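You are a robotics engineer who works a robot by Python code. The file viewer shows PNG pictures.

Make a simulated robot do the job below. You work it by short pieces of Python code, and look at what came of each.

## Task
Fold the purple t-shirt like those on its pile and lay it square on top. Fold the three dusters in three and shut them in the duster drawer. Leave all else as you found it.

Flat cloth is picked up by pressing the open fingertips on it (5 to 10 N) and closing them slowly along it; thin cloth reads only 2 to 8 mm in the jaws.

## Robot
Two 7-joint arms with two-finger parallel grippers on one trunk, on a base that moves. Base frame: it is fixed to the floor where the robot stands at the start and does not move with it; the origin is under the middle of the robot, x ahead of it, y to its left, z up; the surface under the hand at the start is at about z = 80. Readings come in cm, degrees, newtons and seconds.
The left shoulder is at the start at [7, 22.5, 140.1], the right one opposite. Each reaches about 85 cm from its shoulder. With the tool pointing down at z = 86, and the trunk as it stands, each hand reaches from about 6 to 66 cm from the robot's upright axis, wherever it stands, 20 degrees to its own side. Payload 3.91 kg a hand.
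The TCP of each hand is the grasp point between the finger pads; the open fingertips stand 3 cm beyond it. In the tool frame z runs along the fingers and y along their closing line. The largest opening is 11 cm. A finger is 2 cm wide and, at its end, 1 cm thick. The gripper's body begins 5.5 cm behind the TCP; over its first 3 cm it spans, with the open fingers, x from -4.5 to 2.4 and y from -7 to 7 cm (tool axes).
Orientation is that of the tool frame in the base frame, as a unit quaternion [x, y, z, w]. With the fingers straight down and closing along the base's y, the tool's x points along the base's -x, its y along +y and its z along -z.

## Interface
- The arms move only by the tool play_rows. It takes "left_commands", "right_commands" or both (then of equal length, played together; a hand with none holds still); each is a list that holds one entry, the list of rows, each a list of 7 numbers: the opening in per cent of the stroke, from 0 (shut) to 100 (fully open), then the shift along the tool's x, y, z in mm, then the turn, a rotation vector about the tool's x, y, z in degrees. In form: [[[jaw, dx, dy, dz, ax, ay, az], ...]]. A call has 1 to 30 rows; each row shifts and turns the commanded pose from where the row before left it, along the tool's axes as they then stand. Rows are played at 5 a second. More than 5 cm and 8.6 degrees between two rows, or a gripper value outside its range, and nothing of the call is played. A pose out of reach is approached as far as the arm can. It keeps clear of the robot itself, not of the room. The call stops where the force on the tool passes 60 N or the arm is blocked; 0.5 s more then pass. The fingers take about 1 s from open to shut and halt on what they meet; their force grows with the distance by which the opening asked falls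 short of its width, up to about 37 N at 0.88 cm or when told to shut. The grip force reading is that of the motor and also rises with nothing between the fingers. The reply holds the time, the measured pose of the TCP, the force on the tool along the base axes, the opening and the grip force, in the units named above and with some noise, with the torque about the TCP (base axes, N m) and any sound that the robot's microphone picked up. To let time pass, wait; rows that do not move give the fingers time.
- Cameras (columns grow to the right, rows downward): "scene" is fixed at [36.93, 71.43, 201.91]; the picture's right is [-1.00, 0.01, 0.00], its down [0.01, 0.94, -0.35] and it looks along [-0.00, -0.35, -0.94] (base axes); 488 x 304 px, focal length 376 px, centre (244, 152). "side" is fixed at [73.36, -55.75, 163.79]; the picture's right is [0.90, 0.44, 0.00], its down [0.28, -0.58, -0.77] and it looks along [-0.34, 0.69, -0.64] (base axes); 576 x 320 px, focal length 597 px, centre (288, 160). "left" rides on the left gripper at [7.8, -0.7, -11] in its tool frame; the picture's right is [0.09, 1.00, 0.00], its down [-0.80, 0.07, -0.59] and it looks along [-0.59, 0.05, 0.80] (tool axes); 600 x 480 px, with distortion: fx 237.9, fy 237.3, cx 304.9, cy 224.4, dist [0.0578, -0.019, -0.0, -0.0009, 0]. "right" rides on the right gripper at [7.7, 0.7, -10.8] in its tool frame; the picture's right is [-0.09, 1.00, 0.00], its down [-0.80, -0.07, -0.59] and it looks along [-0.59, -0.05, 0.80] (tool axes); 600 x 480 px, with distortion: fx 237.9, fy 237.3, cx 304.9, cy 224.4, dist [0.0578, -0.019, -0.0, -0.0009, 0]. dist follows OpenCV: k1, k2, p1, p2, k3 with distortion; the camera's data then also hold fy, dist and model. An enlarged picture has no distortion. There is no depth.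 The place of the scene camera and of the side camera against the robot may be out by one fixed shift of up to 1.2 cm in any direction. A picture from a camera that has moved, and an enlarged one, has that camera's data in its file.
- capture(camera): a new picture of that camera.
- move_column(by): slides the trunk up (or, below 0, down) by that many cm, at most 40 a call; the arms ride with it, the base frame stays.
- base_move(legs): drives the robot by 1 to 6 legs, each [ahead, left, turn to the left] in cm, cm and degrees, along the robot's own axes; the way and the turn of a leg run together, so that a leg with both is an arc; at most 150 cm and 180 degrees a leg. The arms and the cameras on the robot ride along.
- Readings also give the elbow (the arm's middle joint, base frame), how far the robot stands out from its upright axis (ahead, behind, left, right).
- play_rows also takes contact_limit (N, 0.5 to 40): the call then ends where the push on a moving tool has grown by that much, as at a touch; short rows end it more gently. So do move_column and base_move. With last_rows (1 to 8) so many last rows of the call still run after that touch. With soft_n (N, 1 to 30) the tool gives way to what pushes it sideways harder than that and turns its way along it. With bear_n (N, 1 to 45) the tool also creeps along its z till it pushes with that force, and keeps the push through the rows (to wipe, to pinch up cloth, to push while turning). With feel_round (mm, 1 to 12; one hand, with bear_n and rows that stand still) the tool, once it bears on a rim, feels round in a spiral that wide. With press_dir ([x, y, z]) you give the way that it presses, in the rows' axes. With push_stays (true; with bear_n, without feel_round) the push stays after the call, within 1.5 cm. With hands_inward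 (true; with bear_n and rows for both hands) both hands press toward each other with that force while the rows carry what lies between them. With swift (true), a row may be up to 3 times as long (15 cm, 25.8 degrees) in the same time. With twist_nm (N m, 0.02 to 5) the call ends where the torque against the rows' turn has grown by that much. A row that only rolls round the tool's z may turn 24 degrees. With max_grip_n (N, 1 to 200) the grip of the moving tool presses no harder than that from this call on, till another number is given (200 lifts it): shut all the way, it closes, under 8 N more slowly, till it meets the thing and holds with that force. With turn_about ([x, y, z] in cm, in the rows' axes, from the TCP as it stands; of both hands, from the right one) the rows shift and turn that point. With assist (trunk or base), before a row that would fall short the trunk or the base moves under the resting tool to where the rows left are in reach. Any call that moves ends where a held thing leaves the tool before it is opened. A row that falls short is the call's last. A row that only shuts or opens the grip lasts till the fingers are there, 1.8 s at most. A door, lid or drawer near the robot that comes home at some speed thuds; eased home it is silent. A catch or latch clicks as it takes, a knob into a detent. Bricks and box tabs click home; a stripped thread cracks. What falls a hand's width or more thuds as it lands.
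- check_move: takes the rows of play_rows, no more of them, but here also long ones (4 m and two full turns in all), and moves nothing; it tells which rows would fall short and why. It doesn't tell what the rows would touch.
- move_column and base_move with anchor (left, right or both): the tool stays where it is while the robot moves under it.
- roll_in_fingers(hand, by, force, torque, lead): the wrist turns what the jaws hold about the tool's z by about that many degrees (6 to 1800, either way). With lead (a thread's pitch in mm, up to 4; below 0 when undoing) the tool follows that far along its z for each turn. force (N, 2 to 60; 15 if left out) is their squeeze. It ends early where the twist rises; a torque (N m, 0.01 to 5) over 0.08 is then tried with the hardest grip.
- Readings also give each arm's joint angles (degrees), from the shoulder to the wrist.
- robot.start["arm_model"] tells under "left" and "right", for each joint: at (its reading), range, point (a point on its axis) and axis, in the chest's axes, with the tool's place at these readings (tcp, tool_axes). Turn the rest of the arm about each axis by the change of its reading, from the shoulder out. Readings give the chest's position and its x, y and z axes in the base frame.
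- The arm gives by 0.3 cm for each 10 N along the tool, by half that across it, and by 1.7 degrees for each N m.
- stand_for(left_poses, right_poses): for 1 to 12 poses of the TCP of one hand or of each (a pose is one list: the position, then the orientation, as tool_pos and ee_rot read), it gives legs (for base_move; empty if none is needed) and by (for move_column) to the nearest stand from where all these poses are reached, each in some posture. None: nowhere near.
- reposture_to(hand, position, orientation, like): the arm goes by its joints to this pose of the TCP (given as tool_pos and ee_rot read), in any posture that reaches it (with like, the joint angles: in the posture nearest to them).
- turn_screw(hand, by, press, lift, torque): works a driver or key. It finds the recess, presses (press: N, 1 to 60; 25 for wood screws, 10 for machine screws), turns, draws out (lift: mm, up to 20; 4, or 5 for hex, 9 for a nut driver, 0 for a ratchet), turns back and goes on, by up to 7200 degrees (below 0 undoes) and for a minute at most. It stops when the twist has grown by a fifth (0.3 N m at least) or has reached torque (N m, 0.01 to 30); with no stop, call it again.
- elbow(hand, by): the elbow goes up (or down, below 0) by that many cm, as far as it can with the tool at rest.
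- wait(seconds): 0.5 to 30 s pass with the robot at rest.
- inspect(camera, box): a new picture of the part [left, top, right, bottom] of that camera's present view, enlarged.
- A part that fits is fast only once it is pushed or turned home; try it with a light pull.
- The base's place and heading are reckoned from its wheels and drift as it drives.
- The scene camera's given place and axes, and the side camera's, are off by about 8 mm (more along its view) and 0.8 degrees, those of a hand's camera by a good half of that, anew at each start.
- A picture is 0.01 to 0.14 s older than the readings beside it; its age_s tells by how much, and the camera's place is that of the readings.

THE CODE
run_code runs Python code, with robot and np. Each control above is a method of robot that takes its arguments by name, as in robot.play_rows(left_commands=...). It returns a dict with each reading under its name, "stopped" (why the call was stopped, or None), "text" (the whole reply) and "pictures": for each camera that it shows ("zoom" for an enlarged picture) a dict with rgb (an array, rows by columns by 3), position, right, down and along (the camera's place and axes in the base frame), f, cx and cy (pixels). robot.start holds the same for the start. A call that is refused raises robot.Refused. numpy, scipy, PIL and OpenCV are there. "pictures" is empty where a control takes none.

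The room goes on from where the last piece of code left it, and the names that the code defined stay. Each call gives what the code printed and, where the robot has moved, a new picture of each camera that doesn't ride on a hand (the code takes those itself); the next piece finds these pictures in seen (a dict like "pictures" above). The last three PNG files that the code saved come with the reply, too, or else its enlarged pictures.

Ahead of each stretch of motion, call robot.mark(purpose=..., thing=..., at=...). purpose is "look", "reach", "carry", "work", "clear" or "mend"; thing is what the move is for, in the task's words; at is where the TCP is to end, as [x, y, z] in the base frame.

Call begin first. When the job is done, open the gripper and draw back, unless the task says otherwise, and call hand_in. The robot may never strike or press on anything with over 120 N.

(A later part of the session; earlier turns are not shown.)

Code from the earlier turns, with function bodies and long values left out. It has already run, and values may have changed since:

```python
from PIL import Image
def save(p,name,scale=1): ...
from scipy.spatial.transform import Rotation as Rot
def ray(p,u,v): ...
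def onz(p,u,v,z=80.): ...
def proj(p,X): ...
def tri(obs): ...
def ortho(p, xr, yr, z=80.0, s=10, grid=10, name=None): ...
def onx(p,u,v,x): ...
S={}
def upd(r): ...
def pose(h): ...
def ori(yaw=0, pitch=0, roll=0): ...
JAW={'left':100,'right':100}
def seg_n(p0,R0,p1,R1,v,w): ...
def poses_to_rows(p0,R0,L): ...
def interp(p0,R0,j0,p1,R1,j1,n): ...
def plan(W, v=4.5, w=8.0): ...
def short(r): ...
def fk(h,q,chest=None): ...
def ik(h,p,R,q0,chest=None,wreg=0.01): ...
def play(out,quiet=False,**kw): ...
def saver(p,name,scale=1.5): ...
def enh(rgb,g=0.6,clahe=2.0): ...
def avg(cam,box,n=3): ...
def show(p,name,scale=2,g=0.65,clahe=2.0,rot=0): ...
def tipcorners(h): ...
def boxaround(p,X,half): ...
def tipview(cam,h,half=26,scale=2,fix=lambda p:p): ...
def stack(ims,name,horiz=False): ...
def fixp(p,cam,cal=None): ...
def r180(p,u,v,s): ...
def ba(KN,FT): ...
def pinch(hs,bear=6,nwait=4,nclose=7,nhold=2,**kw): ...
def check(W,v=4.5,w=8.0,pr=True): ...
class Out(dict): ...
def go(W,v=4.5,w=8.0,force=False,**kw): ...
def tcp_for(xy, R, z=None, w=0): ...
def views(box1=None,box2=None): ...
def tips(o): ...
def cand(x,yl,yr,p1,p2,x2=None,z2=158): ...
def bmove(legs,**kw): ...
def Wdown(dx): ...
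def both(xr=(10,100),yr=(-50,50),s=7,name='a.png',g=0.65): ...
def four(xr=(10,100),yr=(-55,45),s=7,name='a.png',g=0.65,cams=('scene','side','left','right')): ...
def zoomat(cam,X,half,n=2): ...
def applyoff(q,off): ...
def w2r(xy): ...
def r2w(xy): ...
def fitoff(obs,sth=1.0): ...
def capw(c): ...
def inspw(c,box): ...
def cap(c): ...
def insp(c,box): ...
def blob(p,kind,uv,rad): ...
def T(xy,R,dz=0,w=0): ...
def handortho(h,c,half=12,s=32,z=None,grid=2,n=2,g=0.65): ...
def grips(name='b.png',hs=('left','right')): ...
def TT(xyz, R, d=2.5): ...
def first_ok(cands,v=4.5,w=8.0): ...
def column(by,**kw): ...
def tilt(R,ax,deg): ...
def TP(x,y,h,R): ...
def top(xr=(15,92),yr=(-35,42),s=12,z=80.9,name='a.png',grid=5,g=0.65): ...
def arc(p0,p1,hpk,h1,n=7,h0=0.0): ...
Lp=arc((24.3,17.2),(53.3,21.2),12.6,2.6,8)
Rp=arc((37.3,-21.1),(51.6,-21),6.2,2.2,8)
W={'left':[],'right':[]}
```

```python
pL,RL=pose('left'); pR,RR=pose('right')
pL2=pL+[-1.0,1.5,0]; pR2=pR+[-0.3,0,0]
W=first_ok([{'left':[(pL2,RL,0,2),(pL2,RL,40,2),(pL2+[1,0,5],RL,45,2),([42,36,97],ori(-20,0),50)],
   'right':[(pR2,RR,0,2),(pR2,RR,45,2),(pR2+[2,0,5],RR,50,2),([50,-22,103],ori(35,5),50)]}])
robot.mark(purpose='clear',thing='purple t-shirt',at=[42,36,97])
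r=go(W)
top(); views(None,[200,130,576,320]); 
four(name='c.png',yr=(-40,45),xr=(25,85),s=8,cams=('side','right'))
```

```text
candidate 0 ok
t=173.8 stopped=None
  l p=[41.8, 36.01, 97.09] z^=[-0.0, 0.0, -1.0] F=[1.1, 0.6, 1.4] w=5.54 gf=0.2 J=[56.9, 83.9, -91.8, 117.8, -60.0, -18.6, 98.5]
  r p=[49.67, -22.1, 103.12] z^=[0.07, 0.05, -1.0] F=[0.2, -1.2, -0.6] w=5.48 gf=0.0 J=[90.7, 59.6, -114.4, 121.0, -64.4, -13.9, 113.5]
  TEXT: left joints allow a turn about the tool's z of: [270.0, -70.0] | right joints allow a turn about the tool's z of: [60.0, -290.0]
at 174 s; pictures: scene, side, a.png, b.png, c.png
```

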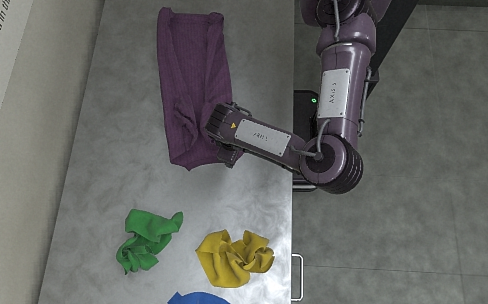

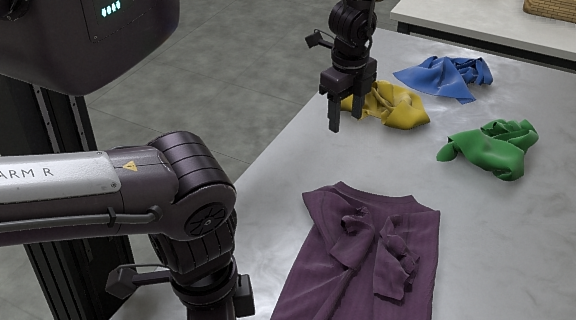

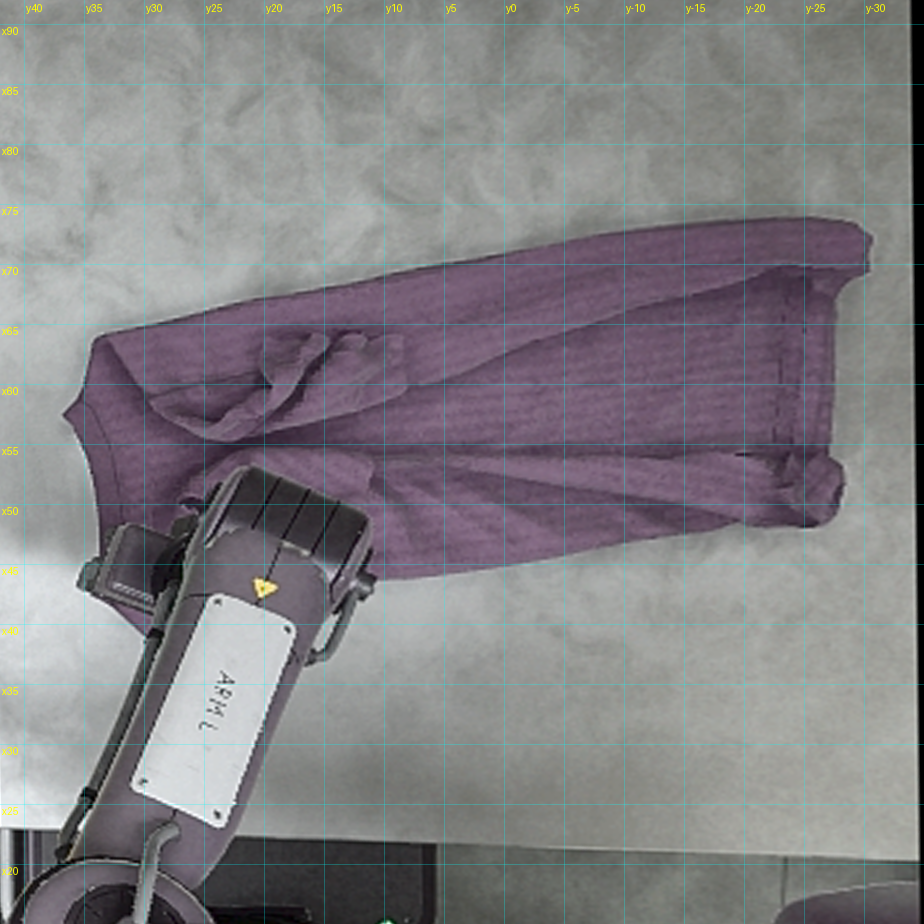

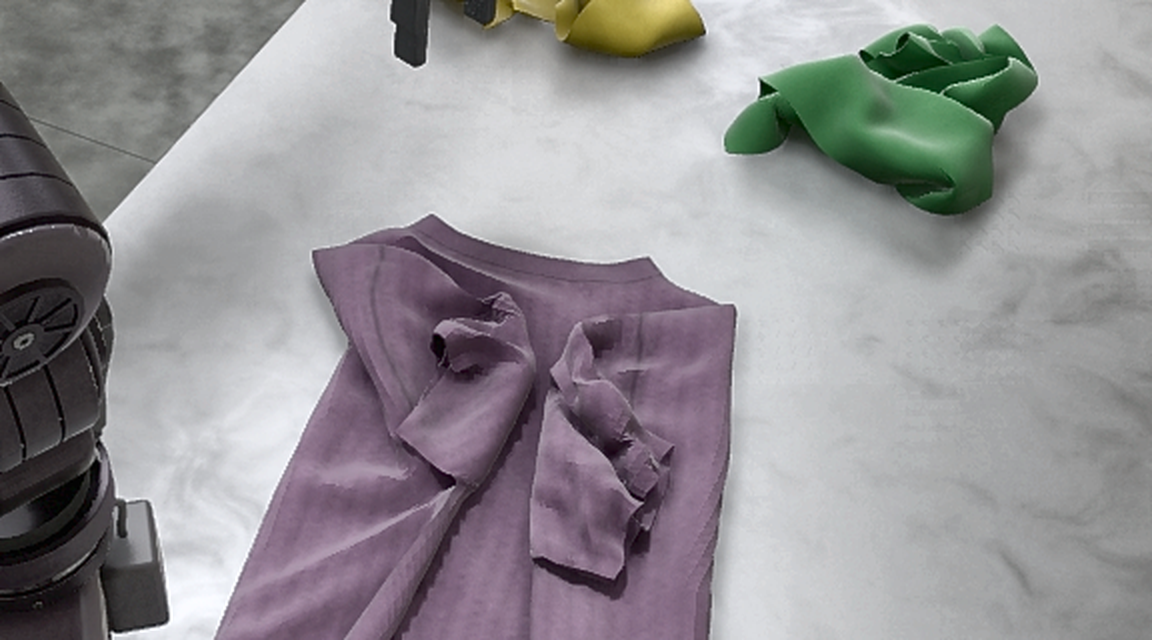

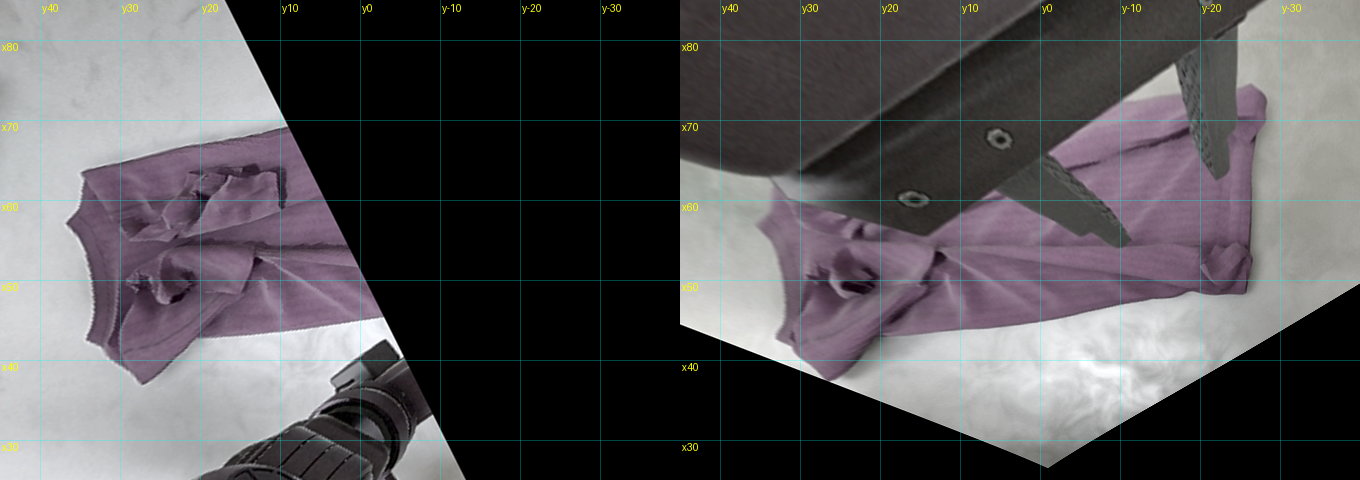

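```python
zr=zoomat('right',[52,22,82],50); zl=cap('left'); zsd=zoomat('side',[52,22,82],55); zh=zoomat('right',[60,-24,82],80)
show(zr,'a.png',1.6,rot=180); show(zsd,'b.png',1.8); 
stack([Image.fromarray(enh(z['rgb'])).rotate(180) for z in(zl,zh)],'c.png',True)
```

```text
at 174 s; pictures: a.png, b.png, c.png
```

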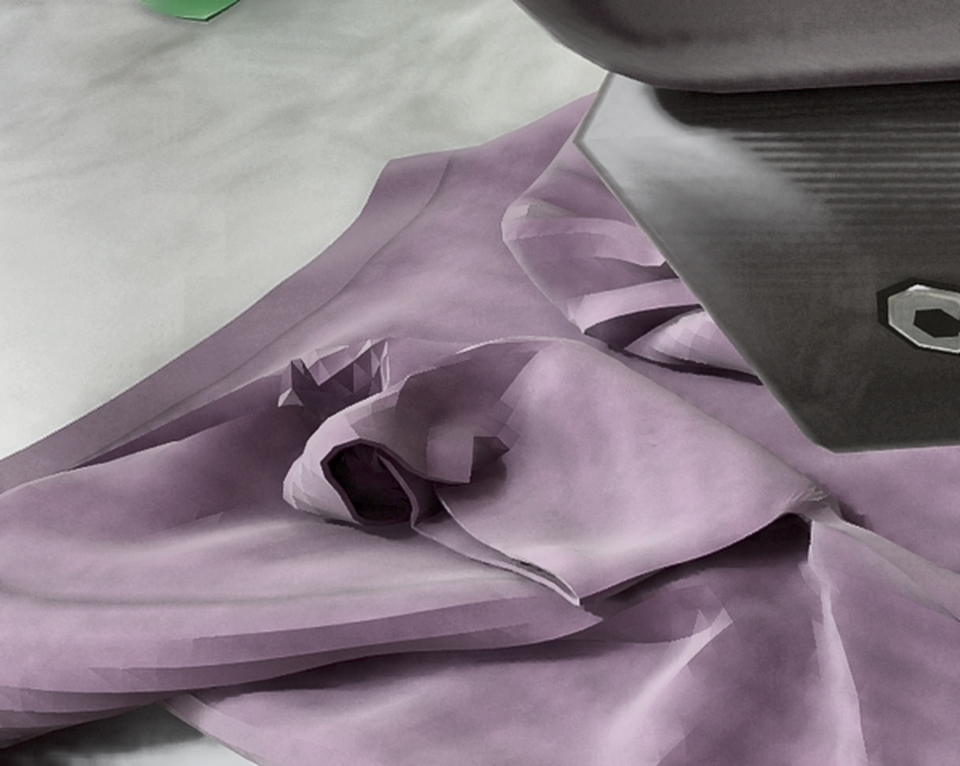

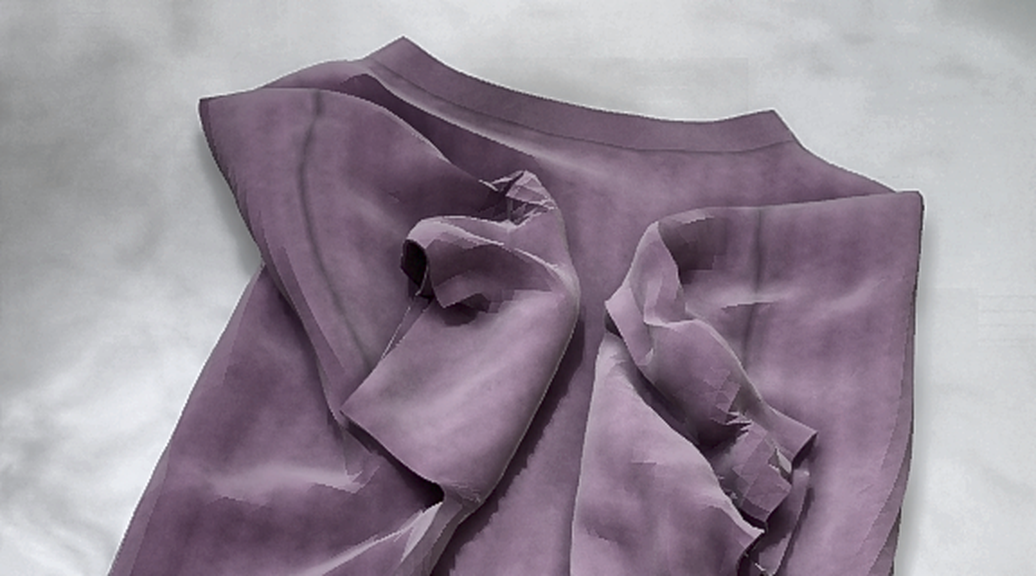

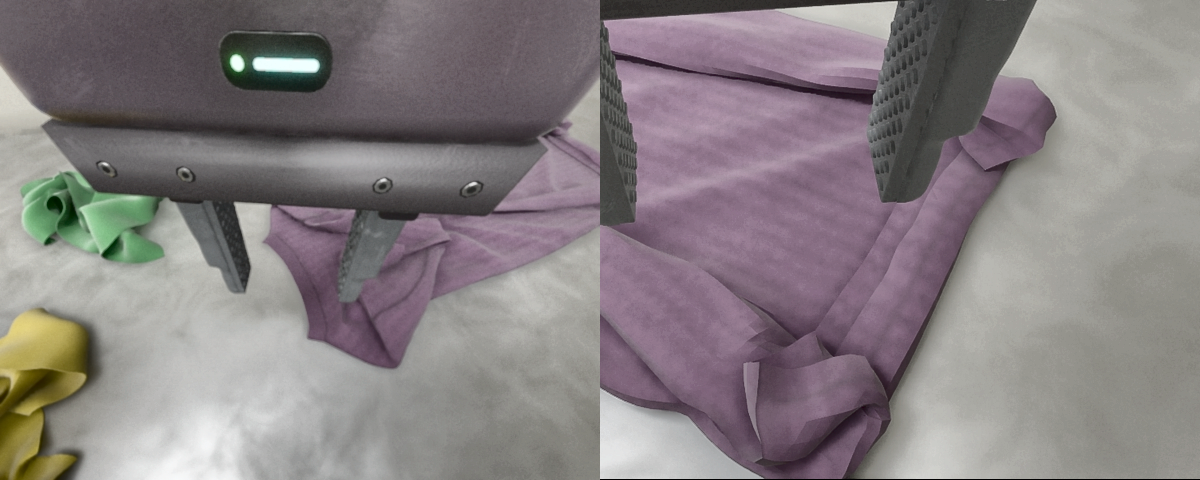

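```python
for n,a,b in [('cuff loop top',(362,440),(408,240)),('cuff low corner',(578,603),(341,412)),('armpit',(808,520),(443,492)),('far collar tip',(388,160),(773,110)),('kink',(388,340),(530,172))]:
    X,res=tri([(zr,*r180(zr,*a,1.6)),(zsd,b[0]/1.8,b[1]/1.8)]); print(n,X.round(1),np.round(res,2))
X,res=tri([(zl,*r180(zl,398,367,1)),(zsd,200/1.8,99/1.8)]); print('near shoulder corner',X.round(1),np.round(res,2))
X,res=tri([(zl,*r180(zl,307,338,1)),(zsd,404/1.8,37/1.8)]); print('near collar tip',X.round(1),np.round(res,2))
X,res=tri([(zl,*r180(zl,272,205,1)),(zsd,920/1.8,191/1.8)]); print('far shoulder corner',X.round(1),np.round(res,2))
zs=zoomat('scene',[60,-24,82],26); show(zs,'a.png',2.2)
```

```text
cuff loop top [48.7 19.6 84.4] [0.52 0.52]
cuff low corner [48.9 13.3 82.2] [0.21 0.21]
armpit [53.2 11.9 81.6] [0.35 0.35]
far collar tip [57.1 37.2 79.9] [0.22 0.22]
kink [51.3 25.7 82.9] [1.02 1.02]
near shoulder corner [37.  26.6 81.2] [0.11 0.11]
near collar tip [42.4 34.6 80.3] [0.07 0.07]
far shoulder corner [63.6 33.9 81.7] [0.1 0.1]
at 174 s; pictures: a.png
```

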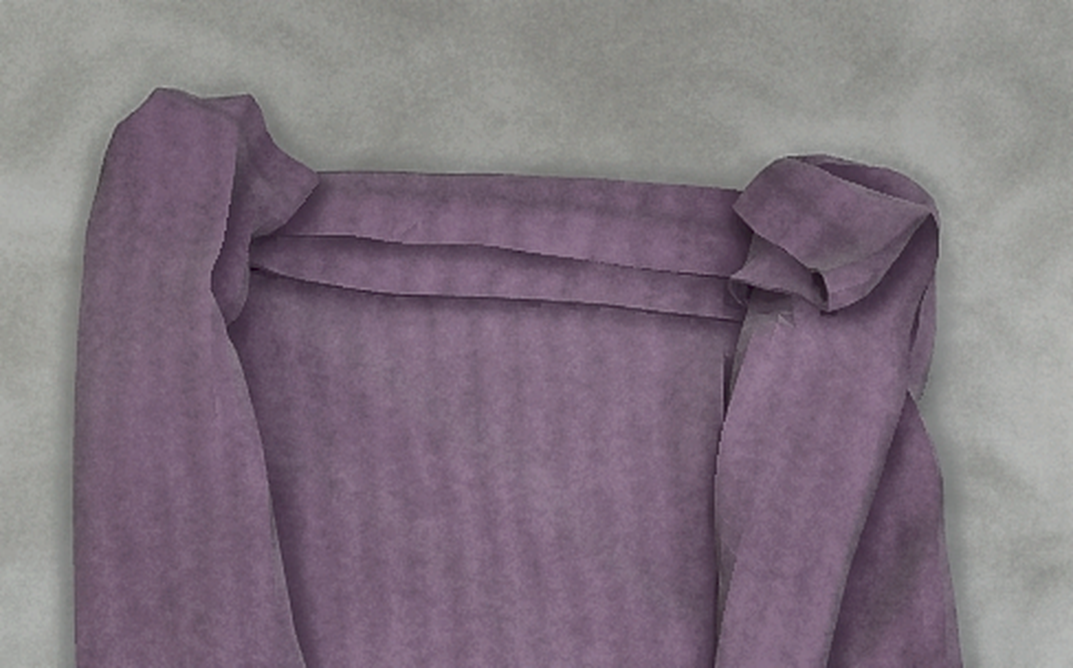

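```python
def press(hs,bear=14,n=6,**kw):
    k={h+'_commands':[[[JAW[h],0,0,0,0,0,0]]*n] for h in hs}
    r=upd(robot.play_rows(**k,bear_n=bear,**kw)); print(short(r)); return r
kn=onz(zs,845/2.2,232/2.2,82.5); kf=onz(zs,190/2.2,180/2.2,83); print(kn.round(1),kf.round(1))
Rr=ori(60,0)
robot.mark(purpose='work',thing='purple t-shirt (press the curled hem corner flat)',at=T(kn,Rr).tolist())
r=go({'right':[(T(kn,Rr,6),Rr,14),(T(kn,Rr,1.2),Rr,14,3)]},quiet=True)
r=press(['right'])
r=go({'right':[(T(kn,Rr,7),Rr,14,2)]},quiet=True)
zs2=zoomat('scene',[60,-24,82],26); show(zs2,'a.png',2.0)
zh=zoomat('right',[kn[0],kn[1],81.5],80); show(zh,'b.png',1.2,rot=180)
```

```text
[ 50.7 -24.3  82.5] [ 70.4 -25.6  83. ]
  TEXT: right joints allow a turn about the tool's z of: [110.0, -260.0]
t=177.0 stopped=None
  l p=[41.74, 36.12, 97.03] z^=[-0.0, 0.0, -1.0] F=[1.4, 1.0, 1.0] w=5.54 gf=0.0 J=[57.0, 84.1, -91.6, 117.9, -60.2, -18.5, 98.5]
  r p=[50.58, -24.25, 84.19] z^=[-0.0, -0.0, -1.0] F=[-2.5, -1.4, 12.8] w=1.52 gf=4.4 J=[71.6, 41.8, -125.5, 89.2, -42.0, -13.2, 76.4]
  TEXT: right joints allow a turn about the tool's z of: [100.0, -260.0]
at 178 s; pictures: scene, side, a.png, b.png
```

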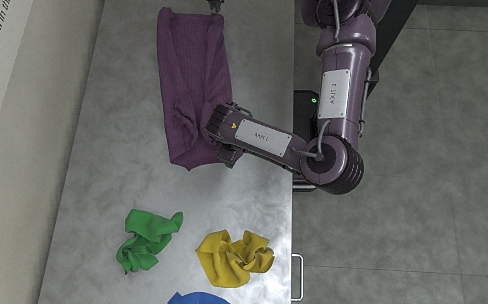

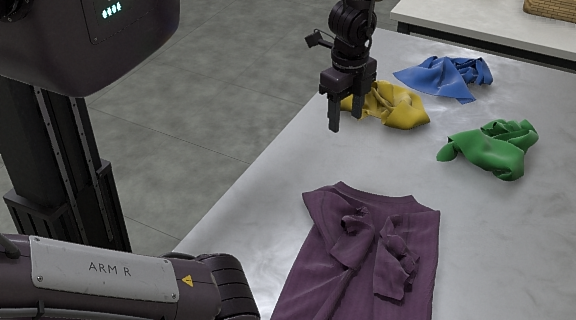

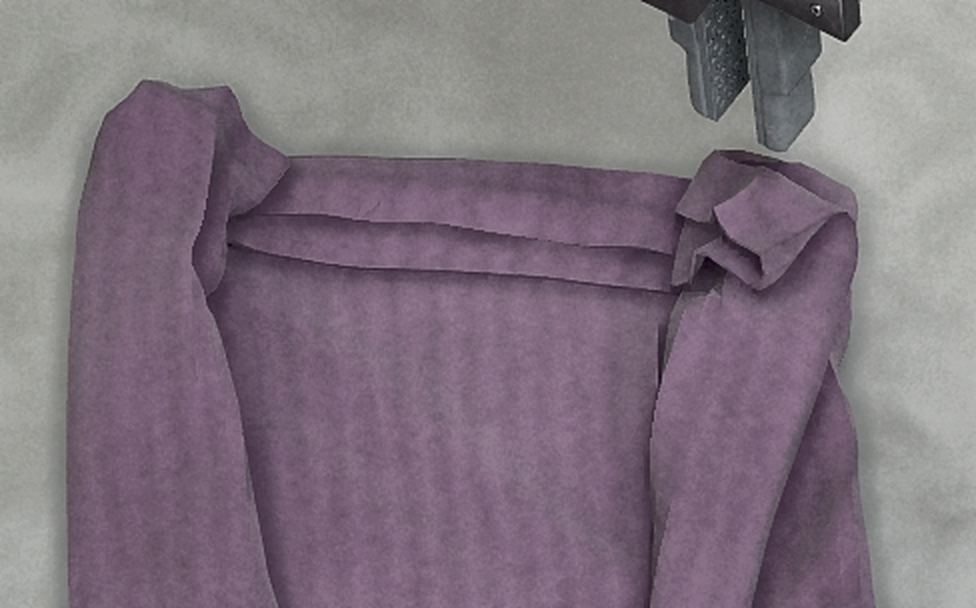

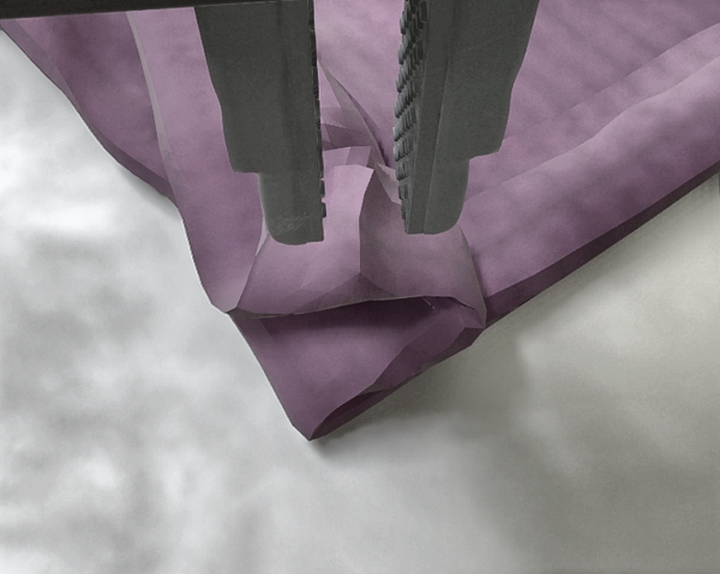

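```python
Rl=ori(-30,0); a=np.array([39.8,27.2]); b=a+[0.9,3.8]
robot.mark(purpose='work',thing='purple t-shirt (smooth the near shoulder)',at=T(b,Rl).tolist())
r=go({'left':[(T(a,Rl,5),Rl,12),(T(a,Rl,0.8),Rl,12,2)],'right':[([60,-27,95],ori(70,0),50),([66,-26,93],ori(80,0),55)]},quiet=True)
p,R=pose('left')
o={'left':[(p,R,12)]*3+[(p+np.r_[(b-a)*k/6,0],R,12) for k in range(1,7)]}
r=play(o,bear_n=4)
p,R=pose('left')
r=go({'left':[(p+[0,0,5],R,12,2),([44,8,97],ori(-40,0),55)]},quiet=True)
views(None,[200,130,576,320]); top()
```

```text
TEXT: left joints allow a turn about the tool's z of: [280.0, -90.0] | right joints allow a turn about the tool's z of: [140.0, -230.0]
t=182.6 stopped=None
  l p=[41.08, 30.86, 83.54] z^=[-0.0, -0.0, -1.0] F=[1.1, 0.5, 2.6] w=1.36 gf=0.0 J=[43.9, 64.3, -97.9, 100.0, -41.4, -25.8, 85.2]
  r p=[66.26, -25.89, 92.88] z^=[-0.0, -0.0, -1.0] F=[-1.5, -2.0, 1.7] w=6.05 gf=0.1 J=[83.6, 31.1, -124.4, 66.9, -52.8, 8.6, 50.9]
  TEXT: left joints allow a turn about the tool's z of: [270.0, -90.0]
  TEXT: left joints allow a turn about the tool's z of: [320.0, -40.0]
at 185 s; pictures: scene, side, b.png, a.png
```

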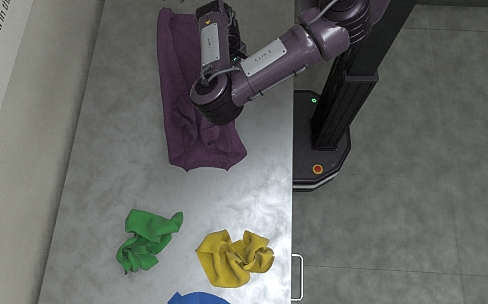

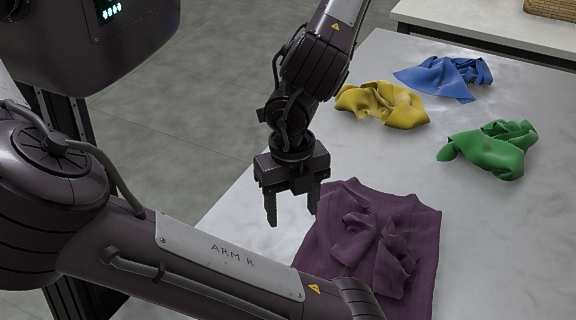

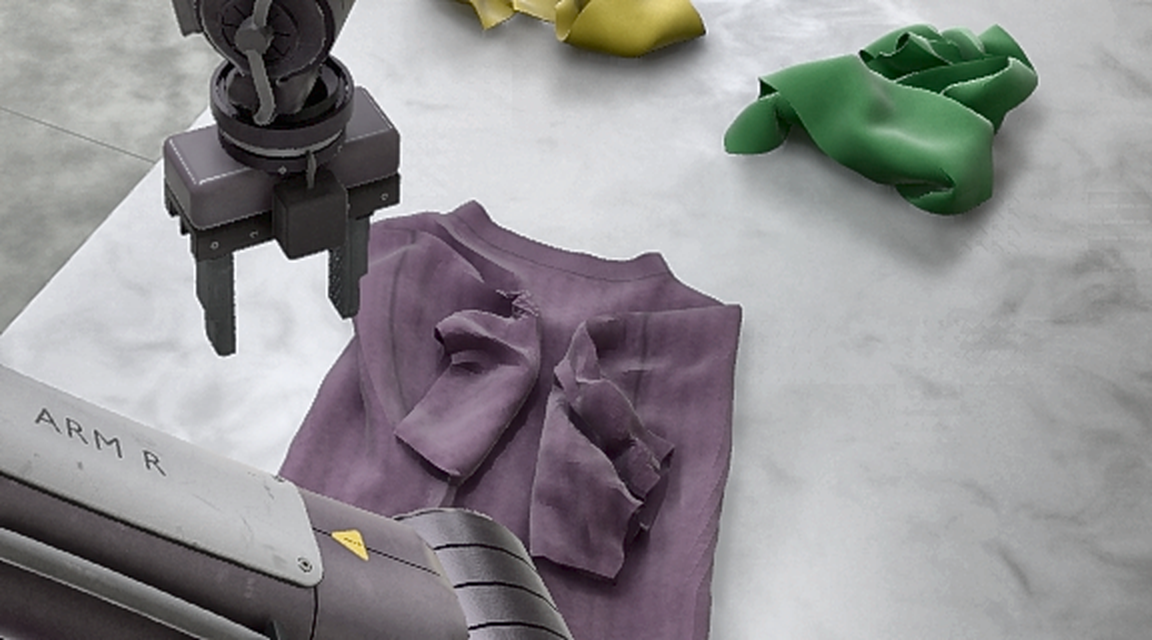

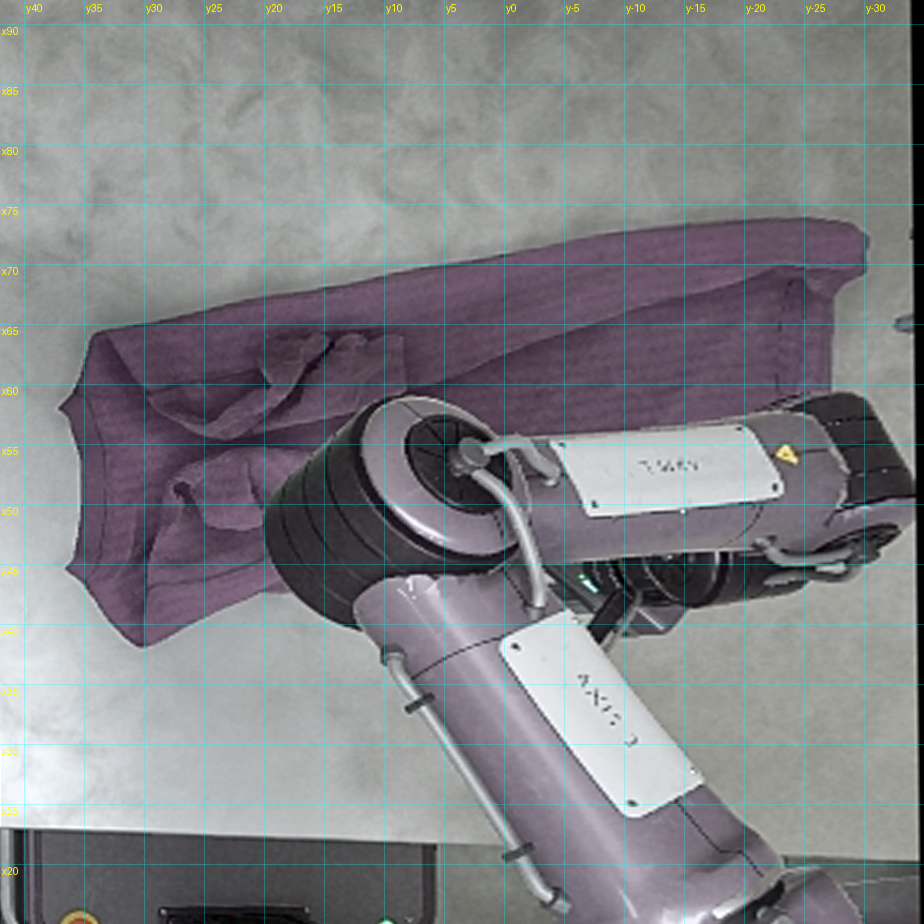

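```python
Rl,Rr=ori(0,8),ori(4,5)
W=first_ok([{'left':[([49.5,-22.5,101],Rl,55)],'right':[([70,-25,101],Rr,55)]},
            {'left':[([48,-20,101],ori(-10,10),55)],'right':[([70,-25,101],Rr,55)]}])
robot.mark(purpose='reach',thing='purple t-shirt (both hem corners)',at=[49.5,-22.5,91])
r=go(W,quiet=True)
r=column(-10)
stack([handortho('left',(53,-23),8,36,z=82),handortho('right',(71,-24),8,36,z=82)],'a.png',True)
```

```text
CHECK: left hand would fall short: row 9, 10 (row 9: the arm would meet the robot's body; short by 2.1 cm and 3.0 degrees; no clear posture reaches the last pose from here; it does with the base -7.1 cm ahead and -7.1 to the left; it does with the tool turned by [-15.0, 0.0, -2.0] degrees about the base axes; with assist the robot looks for a place from which the rows are in reach)
CHECK: left hand would fall short: row 10 (row 10: the arm would meet the robot's body; short by 1.9 cm and 2.0 degrees; no clear posture reaches the last pose from here; it does with the base -7.1 cm ahead and -7.1 to the left; it does with the tool turned by [-15.0, 3.0, -3.0] degrees about the base axes; with assist the robot looks for a place from which the rows are in reach)
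Traceback (most recent call last):
  File "code73", line 3, in <module>
    W=first_ok([{'left':[([49.5,-22.5,101],Rl,55)],'right':[([70,-25,101],Rr,55)]},
  File "code52", line 5, in first_ok
    check(cands[0],v,w); check(cands[-1],v,w); raise RuntimeError('none in reach')
                                               ^^^^^^^^^^^^^^^^^^^^^^^^^^^^^^^^^^^
RuntimeError: none in reach
at 185 s; pictures: scene, side
```

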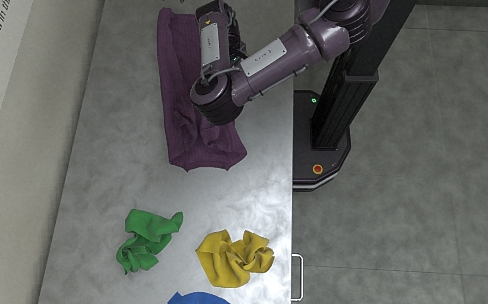

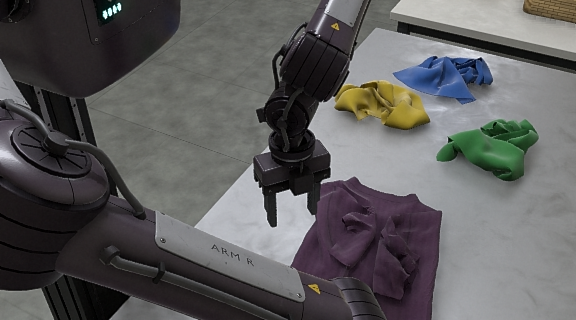

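```python
def PQ(p,R): return [float(x) for x in p]+[float(x) for x in R.as_quat()]
def stand(L=None,R=None):
    k={}
    if L: k['left_poses']=[PQ(*x) for x in L]
    if R: k['right_poses']=[PQ(*x) for x in R]
    r=robot.stand_for(**k); print(r['text']); return r
Rl,Rr=ori(0,5),ori(4,3)
stand([(T([50.5,-23.8],Rl),Rl),(T([50.5,-23.8],Rl,8),Rl)],[(T([70.5,-25.2],Rr),Rr)])
Rl2,Rr2=ori(8,0,-25),ori(12,0,-15)
stand([(TP(43.5,20,4,Rl2),Rl2)],[(TP(62.4,27.2,4,Rr2),Rr2)])
```

```text
legs: [[7.5, -15.0, 0.0]]
by: -10.0
legs: [[7.5, 30.0, 0.0]]
by: -10.0
at 185 s; pictures: scene, side
```

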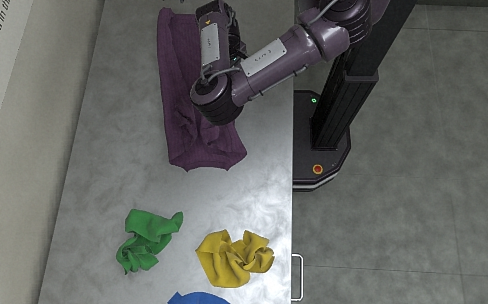

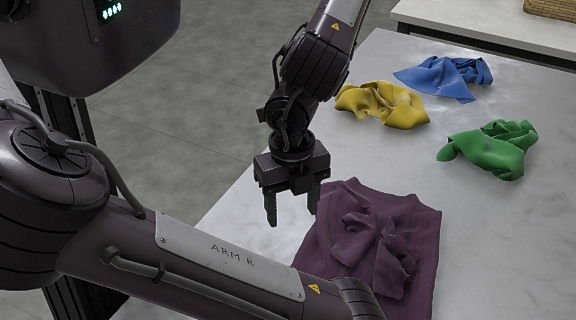

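```python
def rel(p,R,b,dz=0):
    # pose wanted with the base at b=(x,y,heading) and the trunk moved by dz -> equal pose for the present stand
    x,y,h=S['robot x, y, heading']; A=Rot.from_euler('z',b[2],degrees=True); B=Rot.from_euler('z',h,degrees=True)
    q=B.apply(A.inv().apply(np.array(p,float)-[b[0],b[1],dz]))+[x,y,0]
    return q,B*A.inv()*R
def seq(items,j=0): return [rel(*it)+(j,) for it in items]
b1=(11.3,-16,0); b2=(8.3,14,0)
for dz in(0,-6):
  for tl,tr in[(-25,-15),(-20,0)]:
    Rl2,Rr2=ori(8,0,tl),ori(12,5,tr); Rl1,Rr1=ori(4,3,tl/2),ori(8,5,tr/2)
    W={'left':seq([(T([50.5,-23.8],Rl,7),Rl,b1,dz),(T([50.5,-23.8],Rl),Rl,b1,dz),(TP(49,-12,12,Rl1),Rl1,b1,dz),(TP(43.5,20,4,Rl2),Rl2,b2,dz)]),
       'right':seq([(T([70.5,-25.2],Rr,7),Rr,b1,dz),(T([70.5,-25.2],Rr),Rr,b1,dz),(TP(68.5,-12,13,Rr1),Rr1,b1,dz),(TP(62.4,27.2,4,Rr2),Rr2,b2,dz)])}
    print(dz,tl,tr); check(W)
```

```text
0 -25 -15
CHECK: right hand would fall short: row 18, 19, 20, 21 (row 18: the arm would meet the robot's body; short by 1.1 cm and 1.0 degrees; no clear posture reaches the last pose from here; it does with the base 0.0 cm ahead and 10.0 to the left and the trunk moved by -15.0; with assist the robot looks for a place from which the rows are in reach)
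0 -20 0
CHECK: right hand would fall short: row 19, 20 (row 19: the arm would meet the robot's body; short by 3.0 cm and 1.0 degrees; the last pose is in reach with the trunk moved by -25.0 cm; with assist the robot looks for a place from which the rows are in reach)
-6 -25 -15
CHECK: right hand would fall short: row 19, 20, 21 (row 19: the arm would meet the robot's body; short by 3.4 cm and 2.0 degrees; no clear posture reaches the last pose from here; it does with the base 0.0 cm ahead and 10.0 to the left; it does with the tool turned by [24.0, -16.0, 7.0] degrees about the base axes; with assist the robot looks for a place from which the rows are in reach)
-6 -20 0
CHECK: right hand would fall short: row 20 (row 20: the arm would meet the robot's body; short by 4.3 cm and 1.0 degrees; the last pose is in reach with the trunk moved by -15.0 cm; with assist the robot looks for a place from which the rows are in reach)
at 185 s; pictures: scene, side
```

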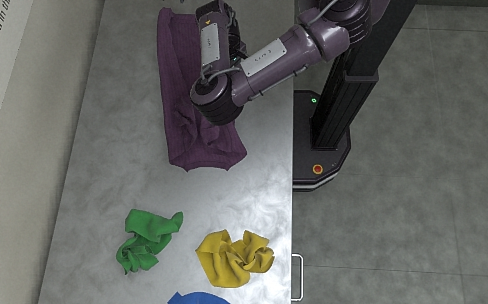

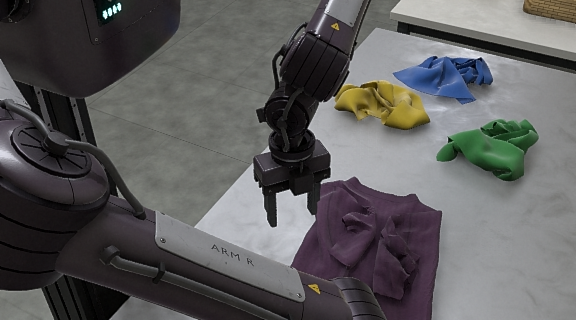

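```python
robot.mark(purpose='reach',thing='purple t-shirt (both hem corners)',at=[50,-23,91])
r=bmove([[0,-16,0]])
Rl,Rr=ori(0,5),ori(4,3)
W=first_ok([{'left':[([50,-23,91],Rl,55)],'right':[([70,-25,91],Rr,55)]}])
r=go(W)
stack([handortho('left',(53,-23),8,36,z=82),handortho('right',(71,-24),8,36,z=82)],'a.png',True)
im1,zc1,T1=tipview('scene','left',26); im1.save('b.png')
```

```text
t=186.9 stopped=None
  l p=[44.04, -8.33, 96.94] z^=[0.0, 0.0, -1.0] F=[0.2, -0.6, 2.8] w=6.05 gf=0.1 J=[70.8, 29.6, -104.2, 112.4, -74.0, -24.8, 130.7]
  r p=[66.28, -42.28, 92.8] z^=[-0.0, 0.0, -1.0] F=[-1.0, -1.1, 1.4] w=6.05 gf=0.0 J=[83.7, 31.3, -124.4, 67.3, -52.8, 8.5, 50.9]
  base [11.63, -16.14, 0.4] chest [12.13, -16.52, 140.24]
candidate 0 ok
t=190.1 stopped=None
  l p=[49.9, -22.83, 91.15] z^=[0.09, -0.0, -1.0] F=[1.0, 0.0, 1.3] w=6.05 gf=0.0 J=[62.3, 0.6, -101.0, 76.0, -70.2, -29.3, 162.7]
  r p=[70.02, -24.78, 91.18] z^=[0.05, 0.0, -1.0] F=[-3.2, 0.3, 0.9] w=6.05 gf=0.0 J=[70.1, 6.0, -102.0, 40.9, -63.3, -4.5, 122.7]
  TEXT: left joints allow a turn about the tool's z of: [200.0, -160.0] | right joints allow a turn about the tool's z of: [160.0, -320.0]
scene left [[[451.0, 206.0], [515.0, 211.0], [513.0, 237.0], [449.0, 232.0]], [[461.0, 50.0], [524.0, 54.0], [525.0, 29.0], [463.0, 24.0]]]
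at 190 s; pictures: scene, side, a.png, b.png
```

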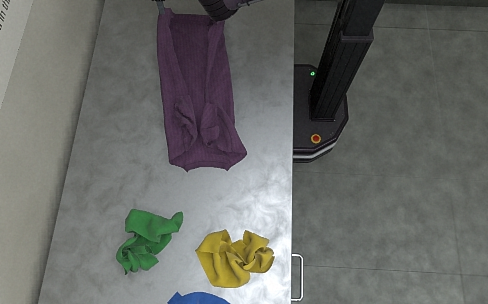

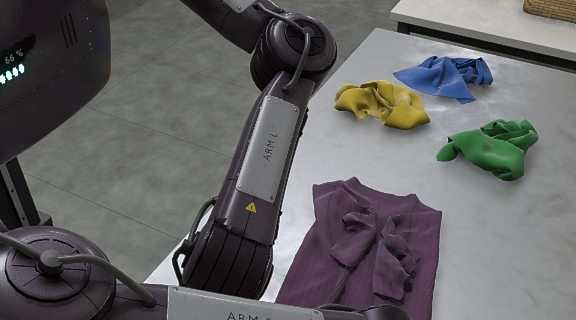

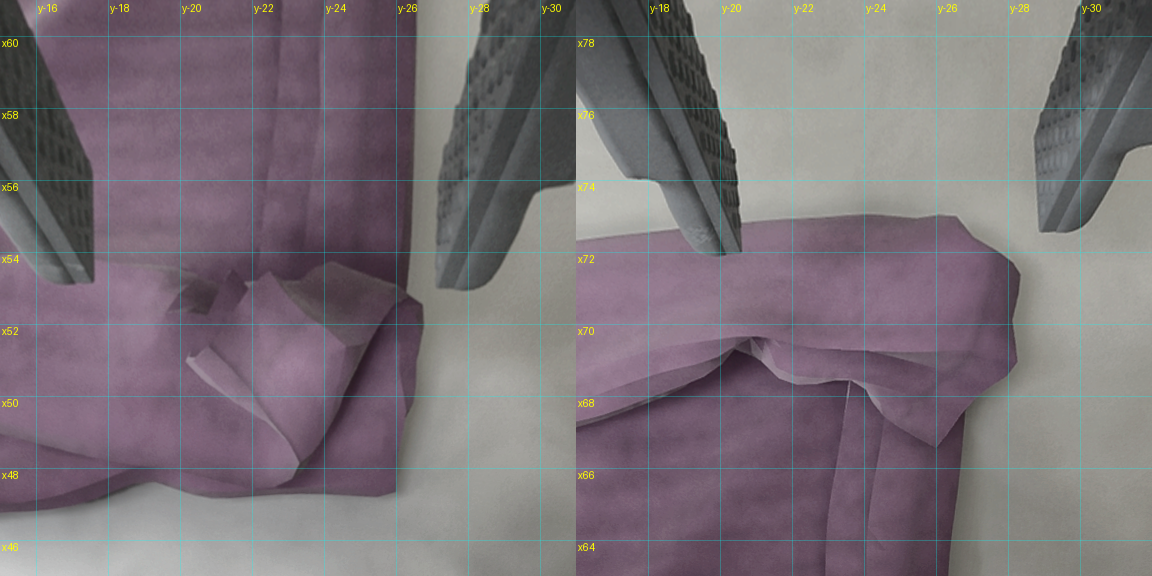

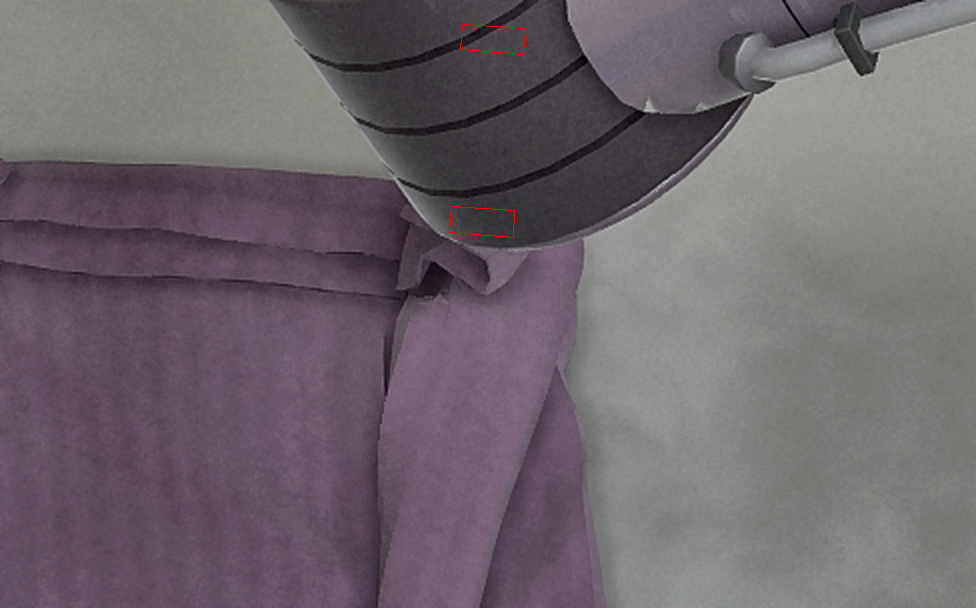

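```python
def pinch_shift(D,bear=4,nwait=3,nclose=5,nhold=1,jend=0,**kw):
    # D: hand -> shift (base frame) made while the fingers close
    o={}
    for h,d in D.items():
        p,R=pose(h); j0=JAW[h]; d=np.array(list(d)+[0.])[:3]
        o[h]=[(p,R,j0)]*nwait+[(p+d*(i+1)/nclose,R,j0+(jend-j0)*(i+1)/nclose) for i in range(nclose)]+[(p+d,R,jend)]*nhold
    if bear: kw['bear_n']=bear
    r=play(o,**kw)
    return r
Rl,Rr=ori(-6,2),ori(2,2)
W=first_ok([{'left':[(T([50.2,-24.3],Rl,3.5),Rl,53),(T([50.2,-24.3],Rl,0.9),Rl,53,2)],'right':[(T([70.7,-26.1],Rr,3.5),Rr,49),(T([70.7,-26.1],Rr,0.8),Rr,49,2)]}])
r=go(W,quiet=True)
grips('a.png')
robot.mark(purpose='work',thing='purple t-shirt (pinch both hem corners)',at=T([50.2,-22],Rl).tolist())
r=pinch_shift({'left':[0.2,2.3],'right':[0,2.2]},bear=4,max_grip_n=6)
grips()
```

```text
candidate 0 ok
  TEXT: left joints allow a turn about the tool's z of: [130.0, -130.0] | right joints allow a turn about the tool's z of: [30.0, -310.0]
t=193.6 stopped=None
  l p=[50.17, -23.36, 84.15] z^=[0.03, -0.0, -1.0] F=[-0.1, 1.3, 4.5] w=4.11 gf=0.9 J=[56.7, -5.0, -105.7, 59.1, -60.8, -23.7, 146.6]
  r p=[70.65, -25.3, 83.95] z^=[0.04, 0.0, -1.0] F=[-0.6, -2.1, 1.1] w=3.59 gf=0.1 J=[61.7, -12.1, -144.8, 11.3, -43.3, 32.1, 141.2]
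  TEXT: right hand out of reach, approached as far as the arm can: row 5 (row 5: joint 3 at its end (1 is at the shoulder); short by 0.1 cm and 0.0 degrees) | left joints allow a turn about the tool's z of: [140.0, -130.0] | right joints allow a turn about the tool's z of: [30.0, -30.0]
at 194 s; pictures: scene, side, a.png, b.png
```

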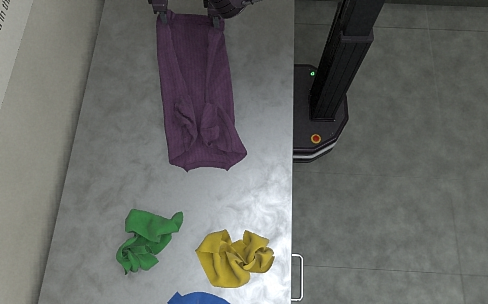

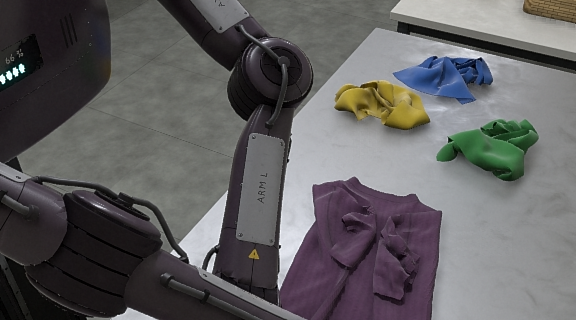

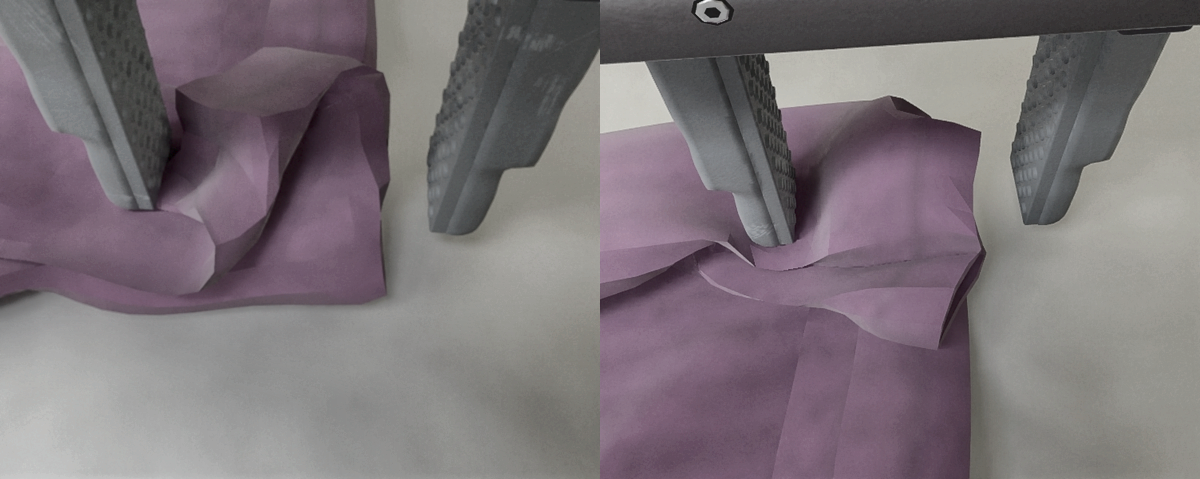

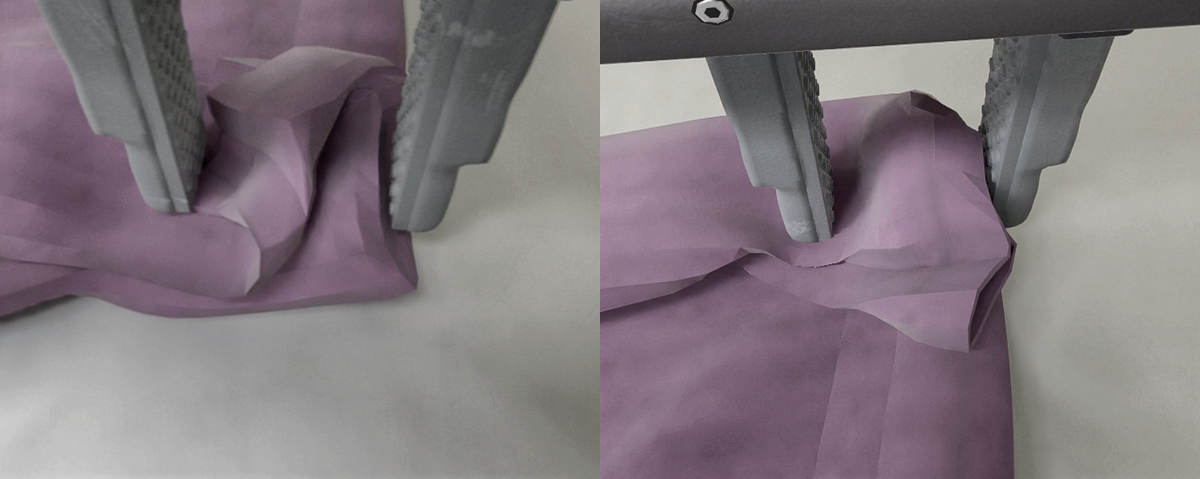

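```python
JAW['left']=37.4; JAW['right']=32.6
o={}
for h,dy in(('left',1.3),('right',1.0)):
    p,R=pose(h); tip=p+R.apply([0,0,3]); L=[]
    for i in range(4):
        f=(i+1)/4; Ri=tilt(R,[1,0,0],min(1,2*f)*8); t=tip+[0,dy*f,-0.25*min(1,2*f)+0.15*f]
        L.append((t-Ri.apply([0,0,3]),Ri,JAW[h]*(1-f)))
    o[h]=L+[L[-1]]
o=Out(o); 
if check(o): r=play(o)
grips()
```

```text
CHECK: every row is in reach
t=197.0 stopped=None
  l p=[50.14, -22.55, 84.11] z^=[0.03, 0.14, -0.99] F=[-0.3, -0.6, 6.3] w=1.56 gf=5.9 J=[56.0, -11.4, -106.6, 50.6, -67.9, -25.2, 147.9]
  r p=[70.67, -24.82, 83.82] z^=[0.03, 0.14, -0.99] F=[0.1, -0.9, 0.2] w=1.85 gf=0.2 J=[64.3, -5.3, -134.1, 19.7, -39.6, 28.6, 137.2]
  TEXT: left joints allow a turn about the tool's z of: [100.0, -130.0] | right joints allow a turn about the tool's z of: [40.0, -320.0]
at 197 s; pictures: scene, side, b.png
```

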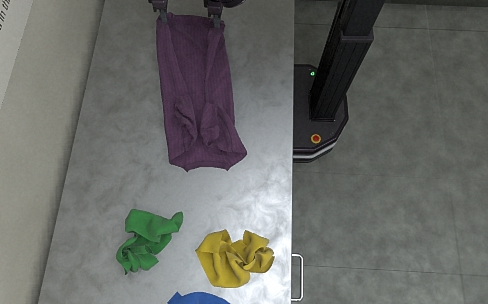

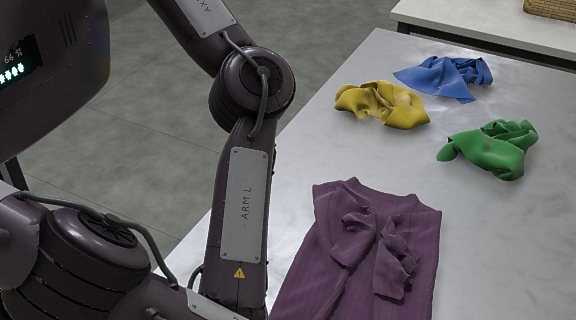

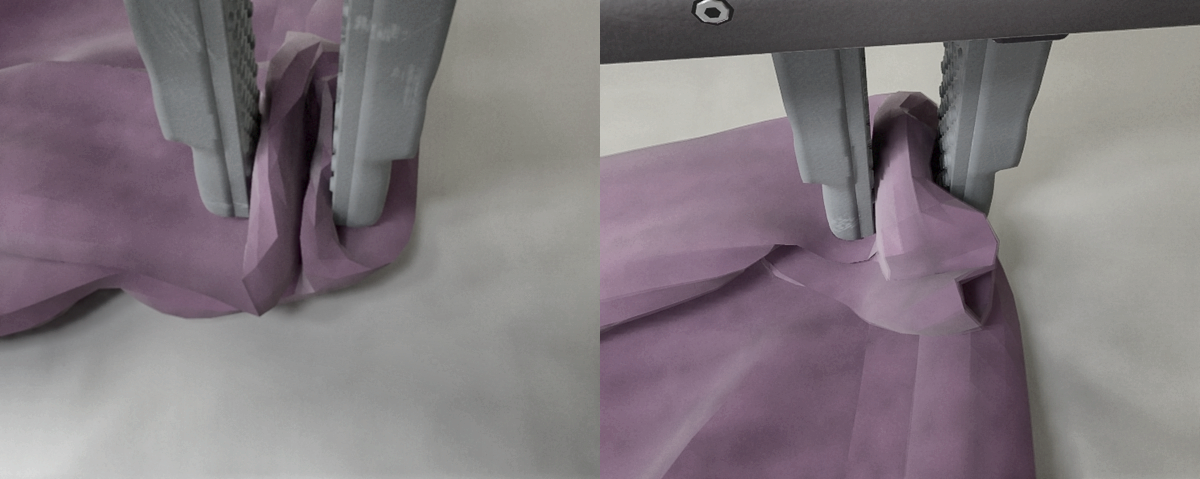

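```python
r=upd(robot.play_rows(right_commands=[[[0,0,0,0,0,0,0]]*3],max_grip_n=9)); print(short(r))
grips()
```

```text
t=198.6 stopped=None
  l p=[50.14, -22.55, 84.11] z^=[0.03, 0.14, -0.99] F=[-0.6, -0.3, 6.1] w=1.56 gf=5.5 J=[56.0, -11.4, -106.6, 50.6, -67.9, -25.2, 147.9]
  r p=[70.68, -24.8, 83.85] z^=[0.04, 0.14, -0.99] F=[-1.5, -0.8, 1.7] w=0.79 gf=5.3 J=[64.2, -5.4, -134.0, 19.6, -39.8, 28.5, 137.0]
at 199 s; pictures: scene, side, b.png
```

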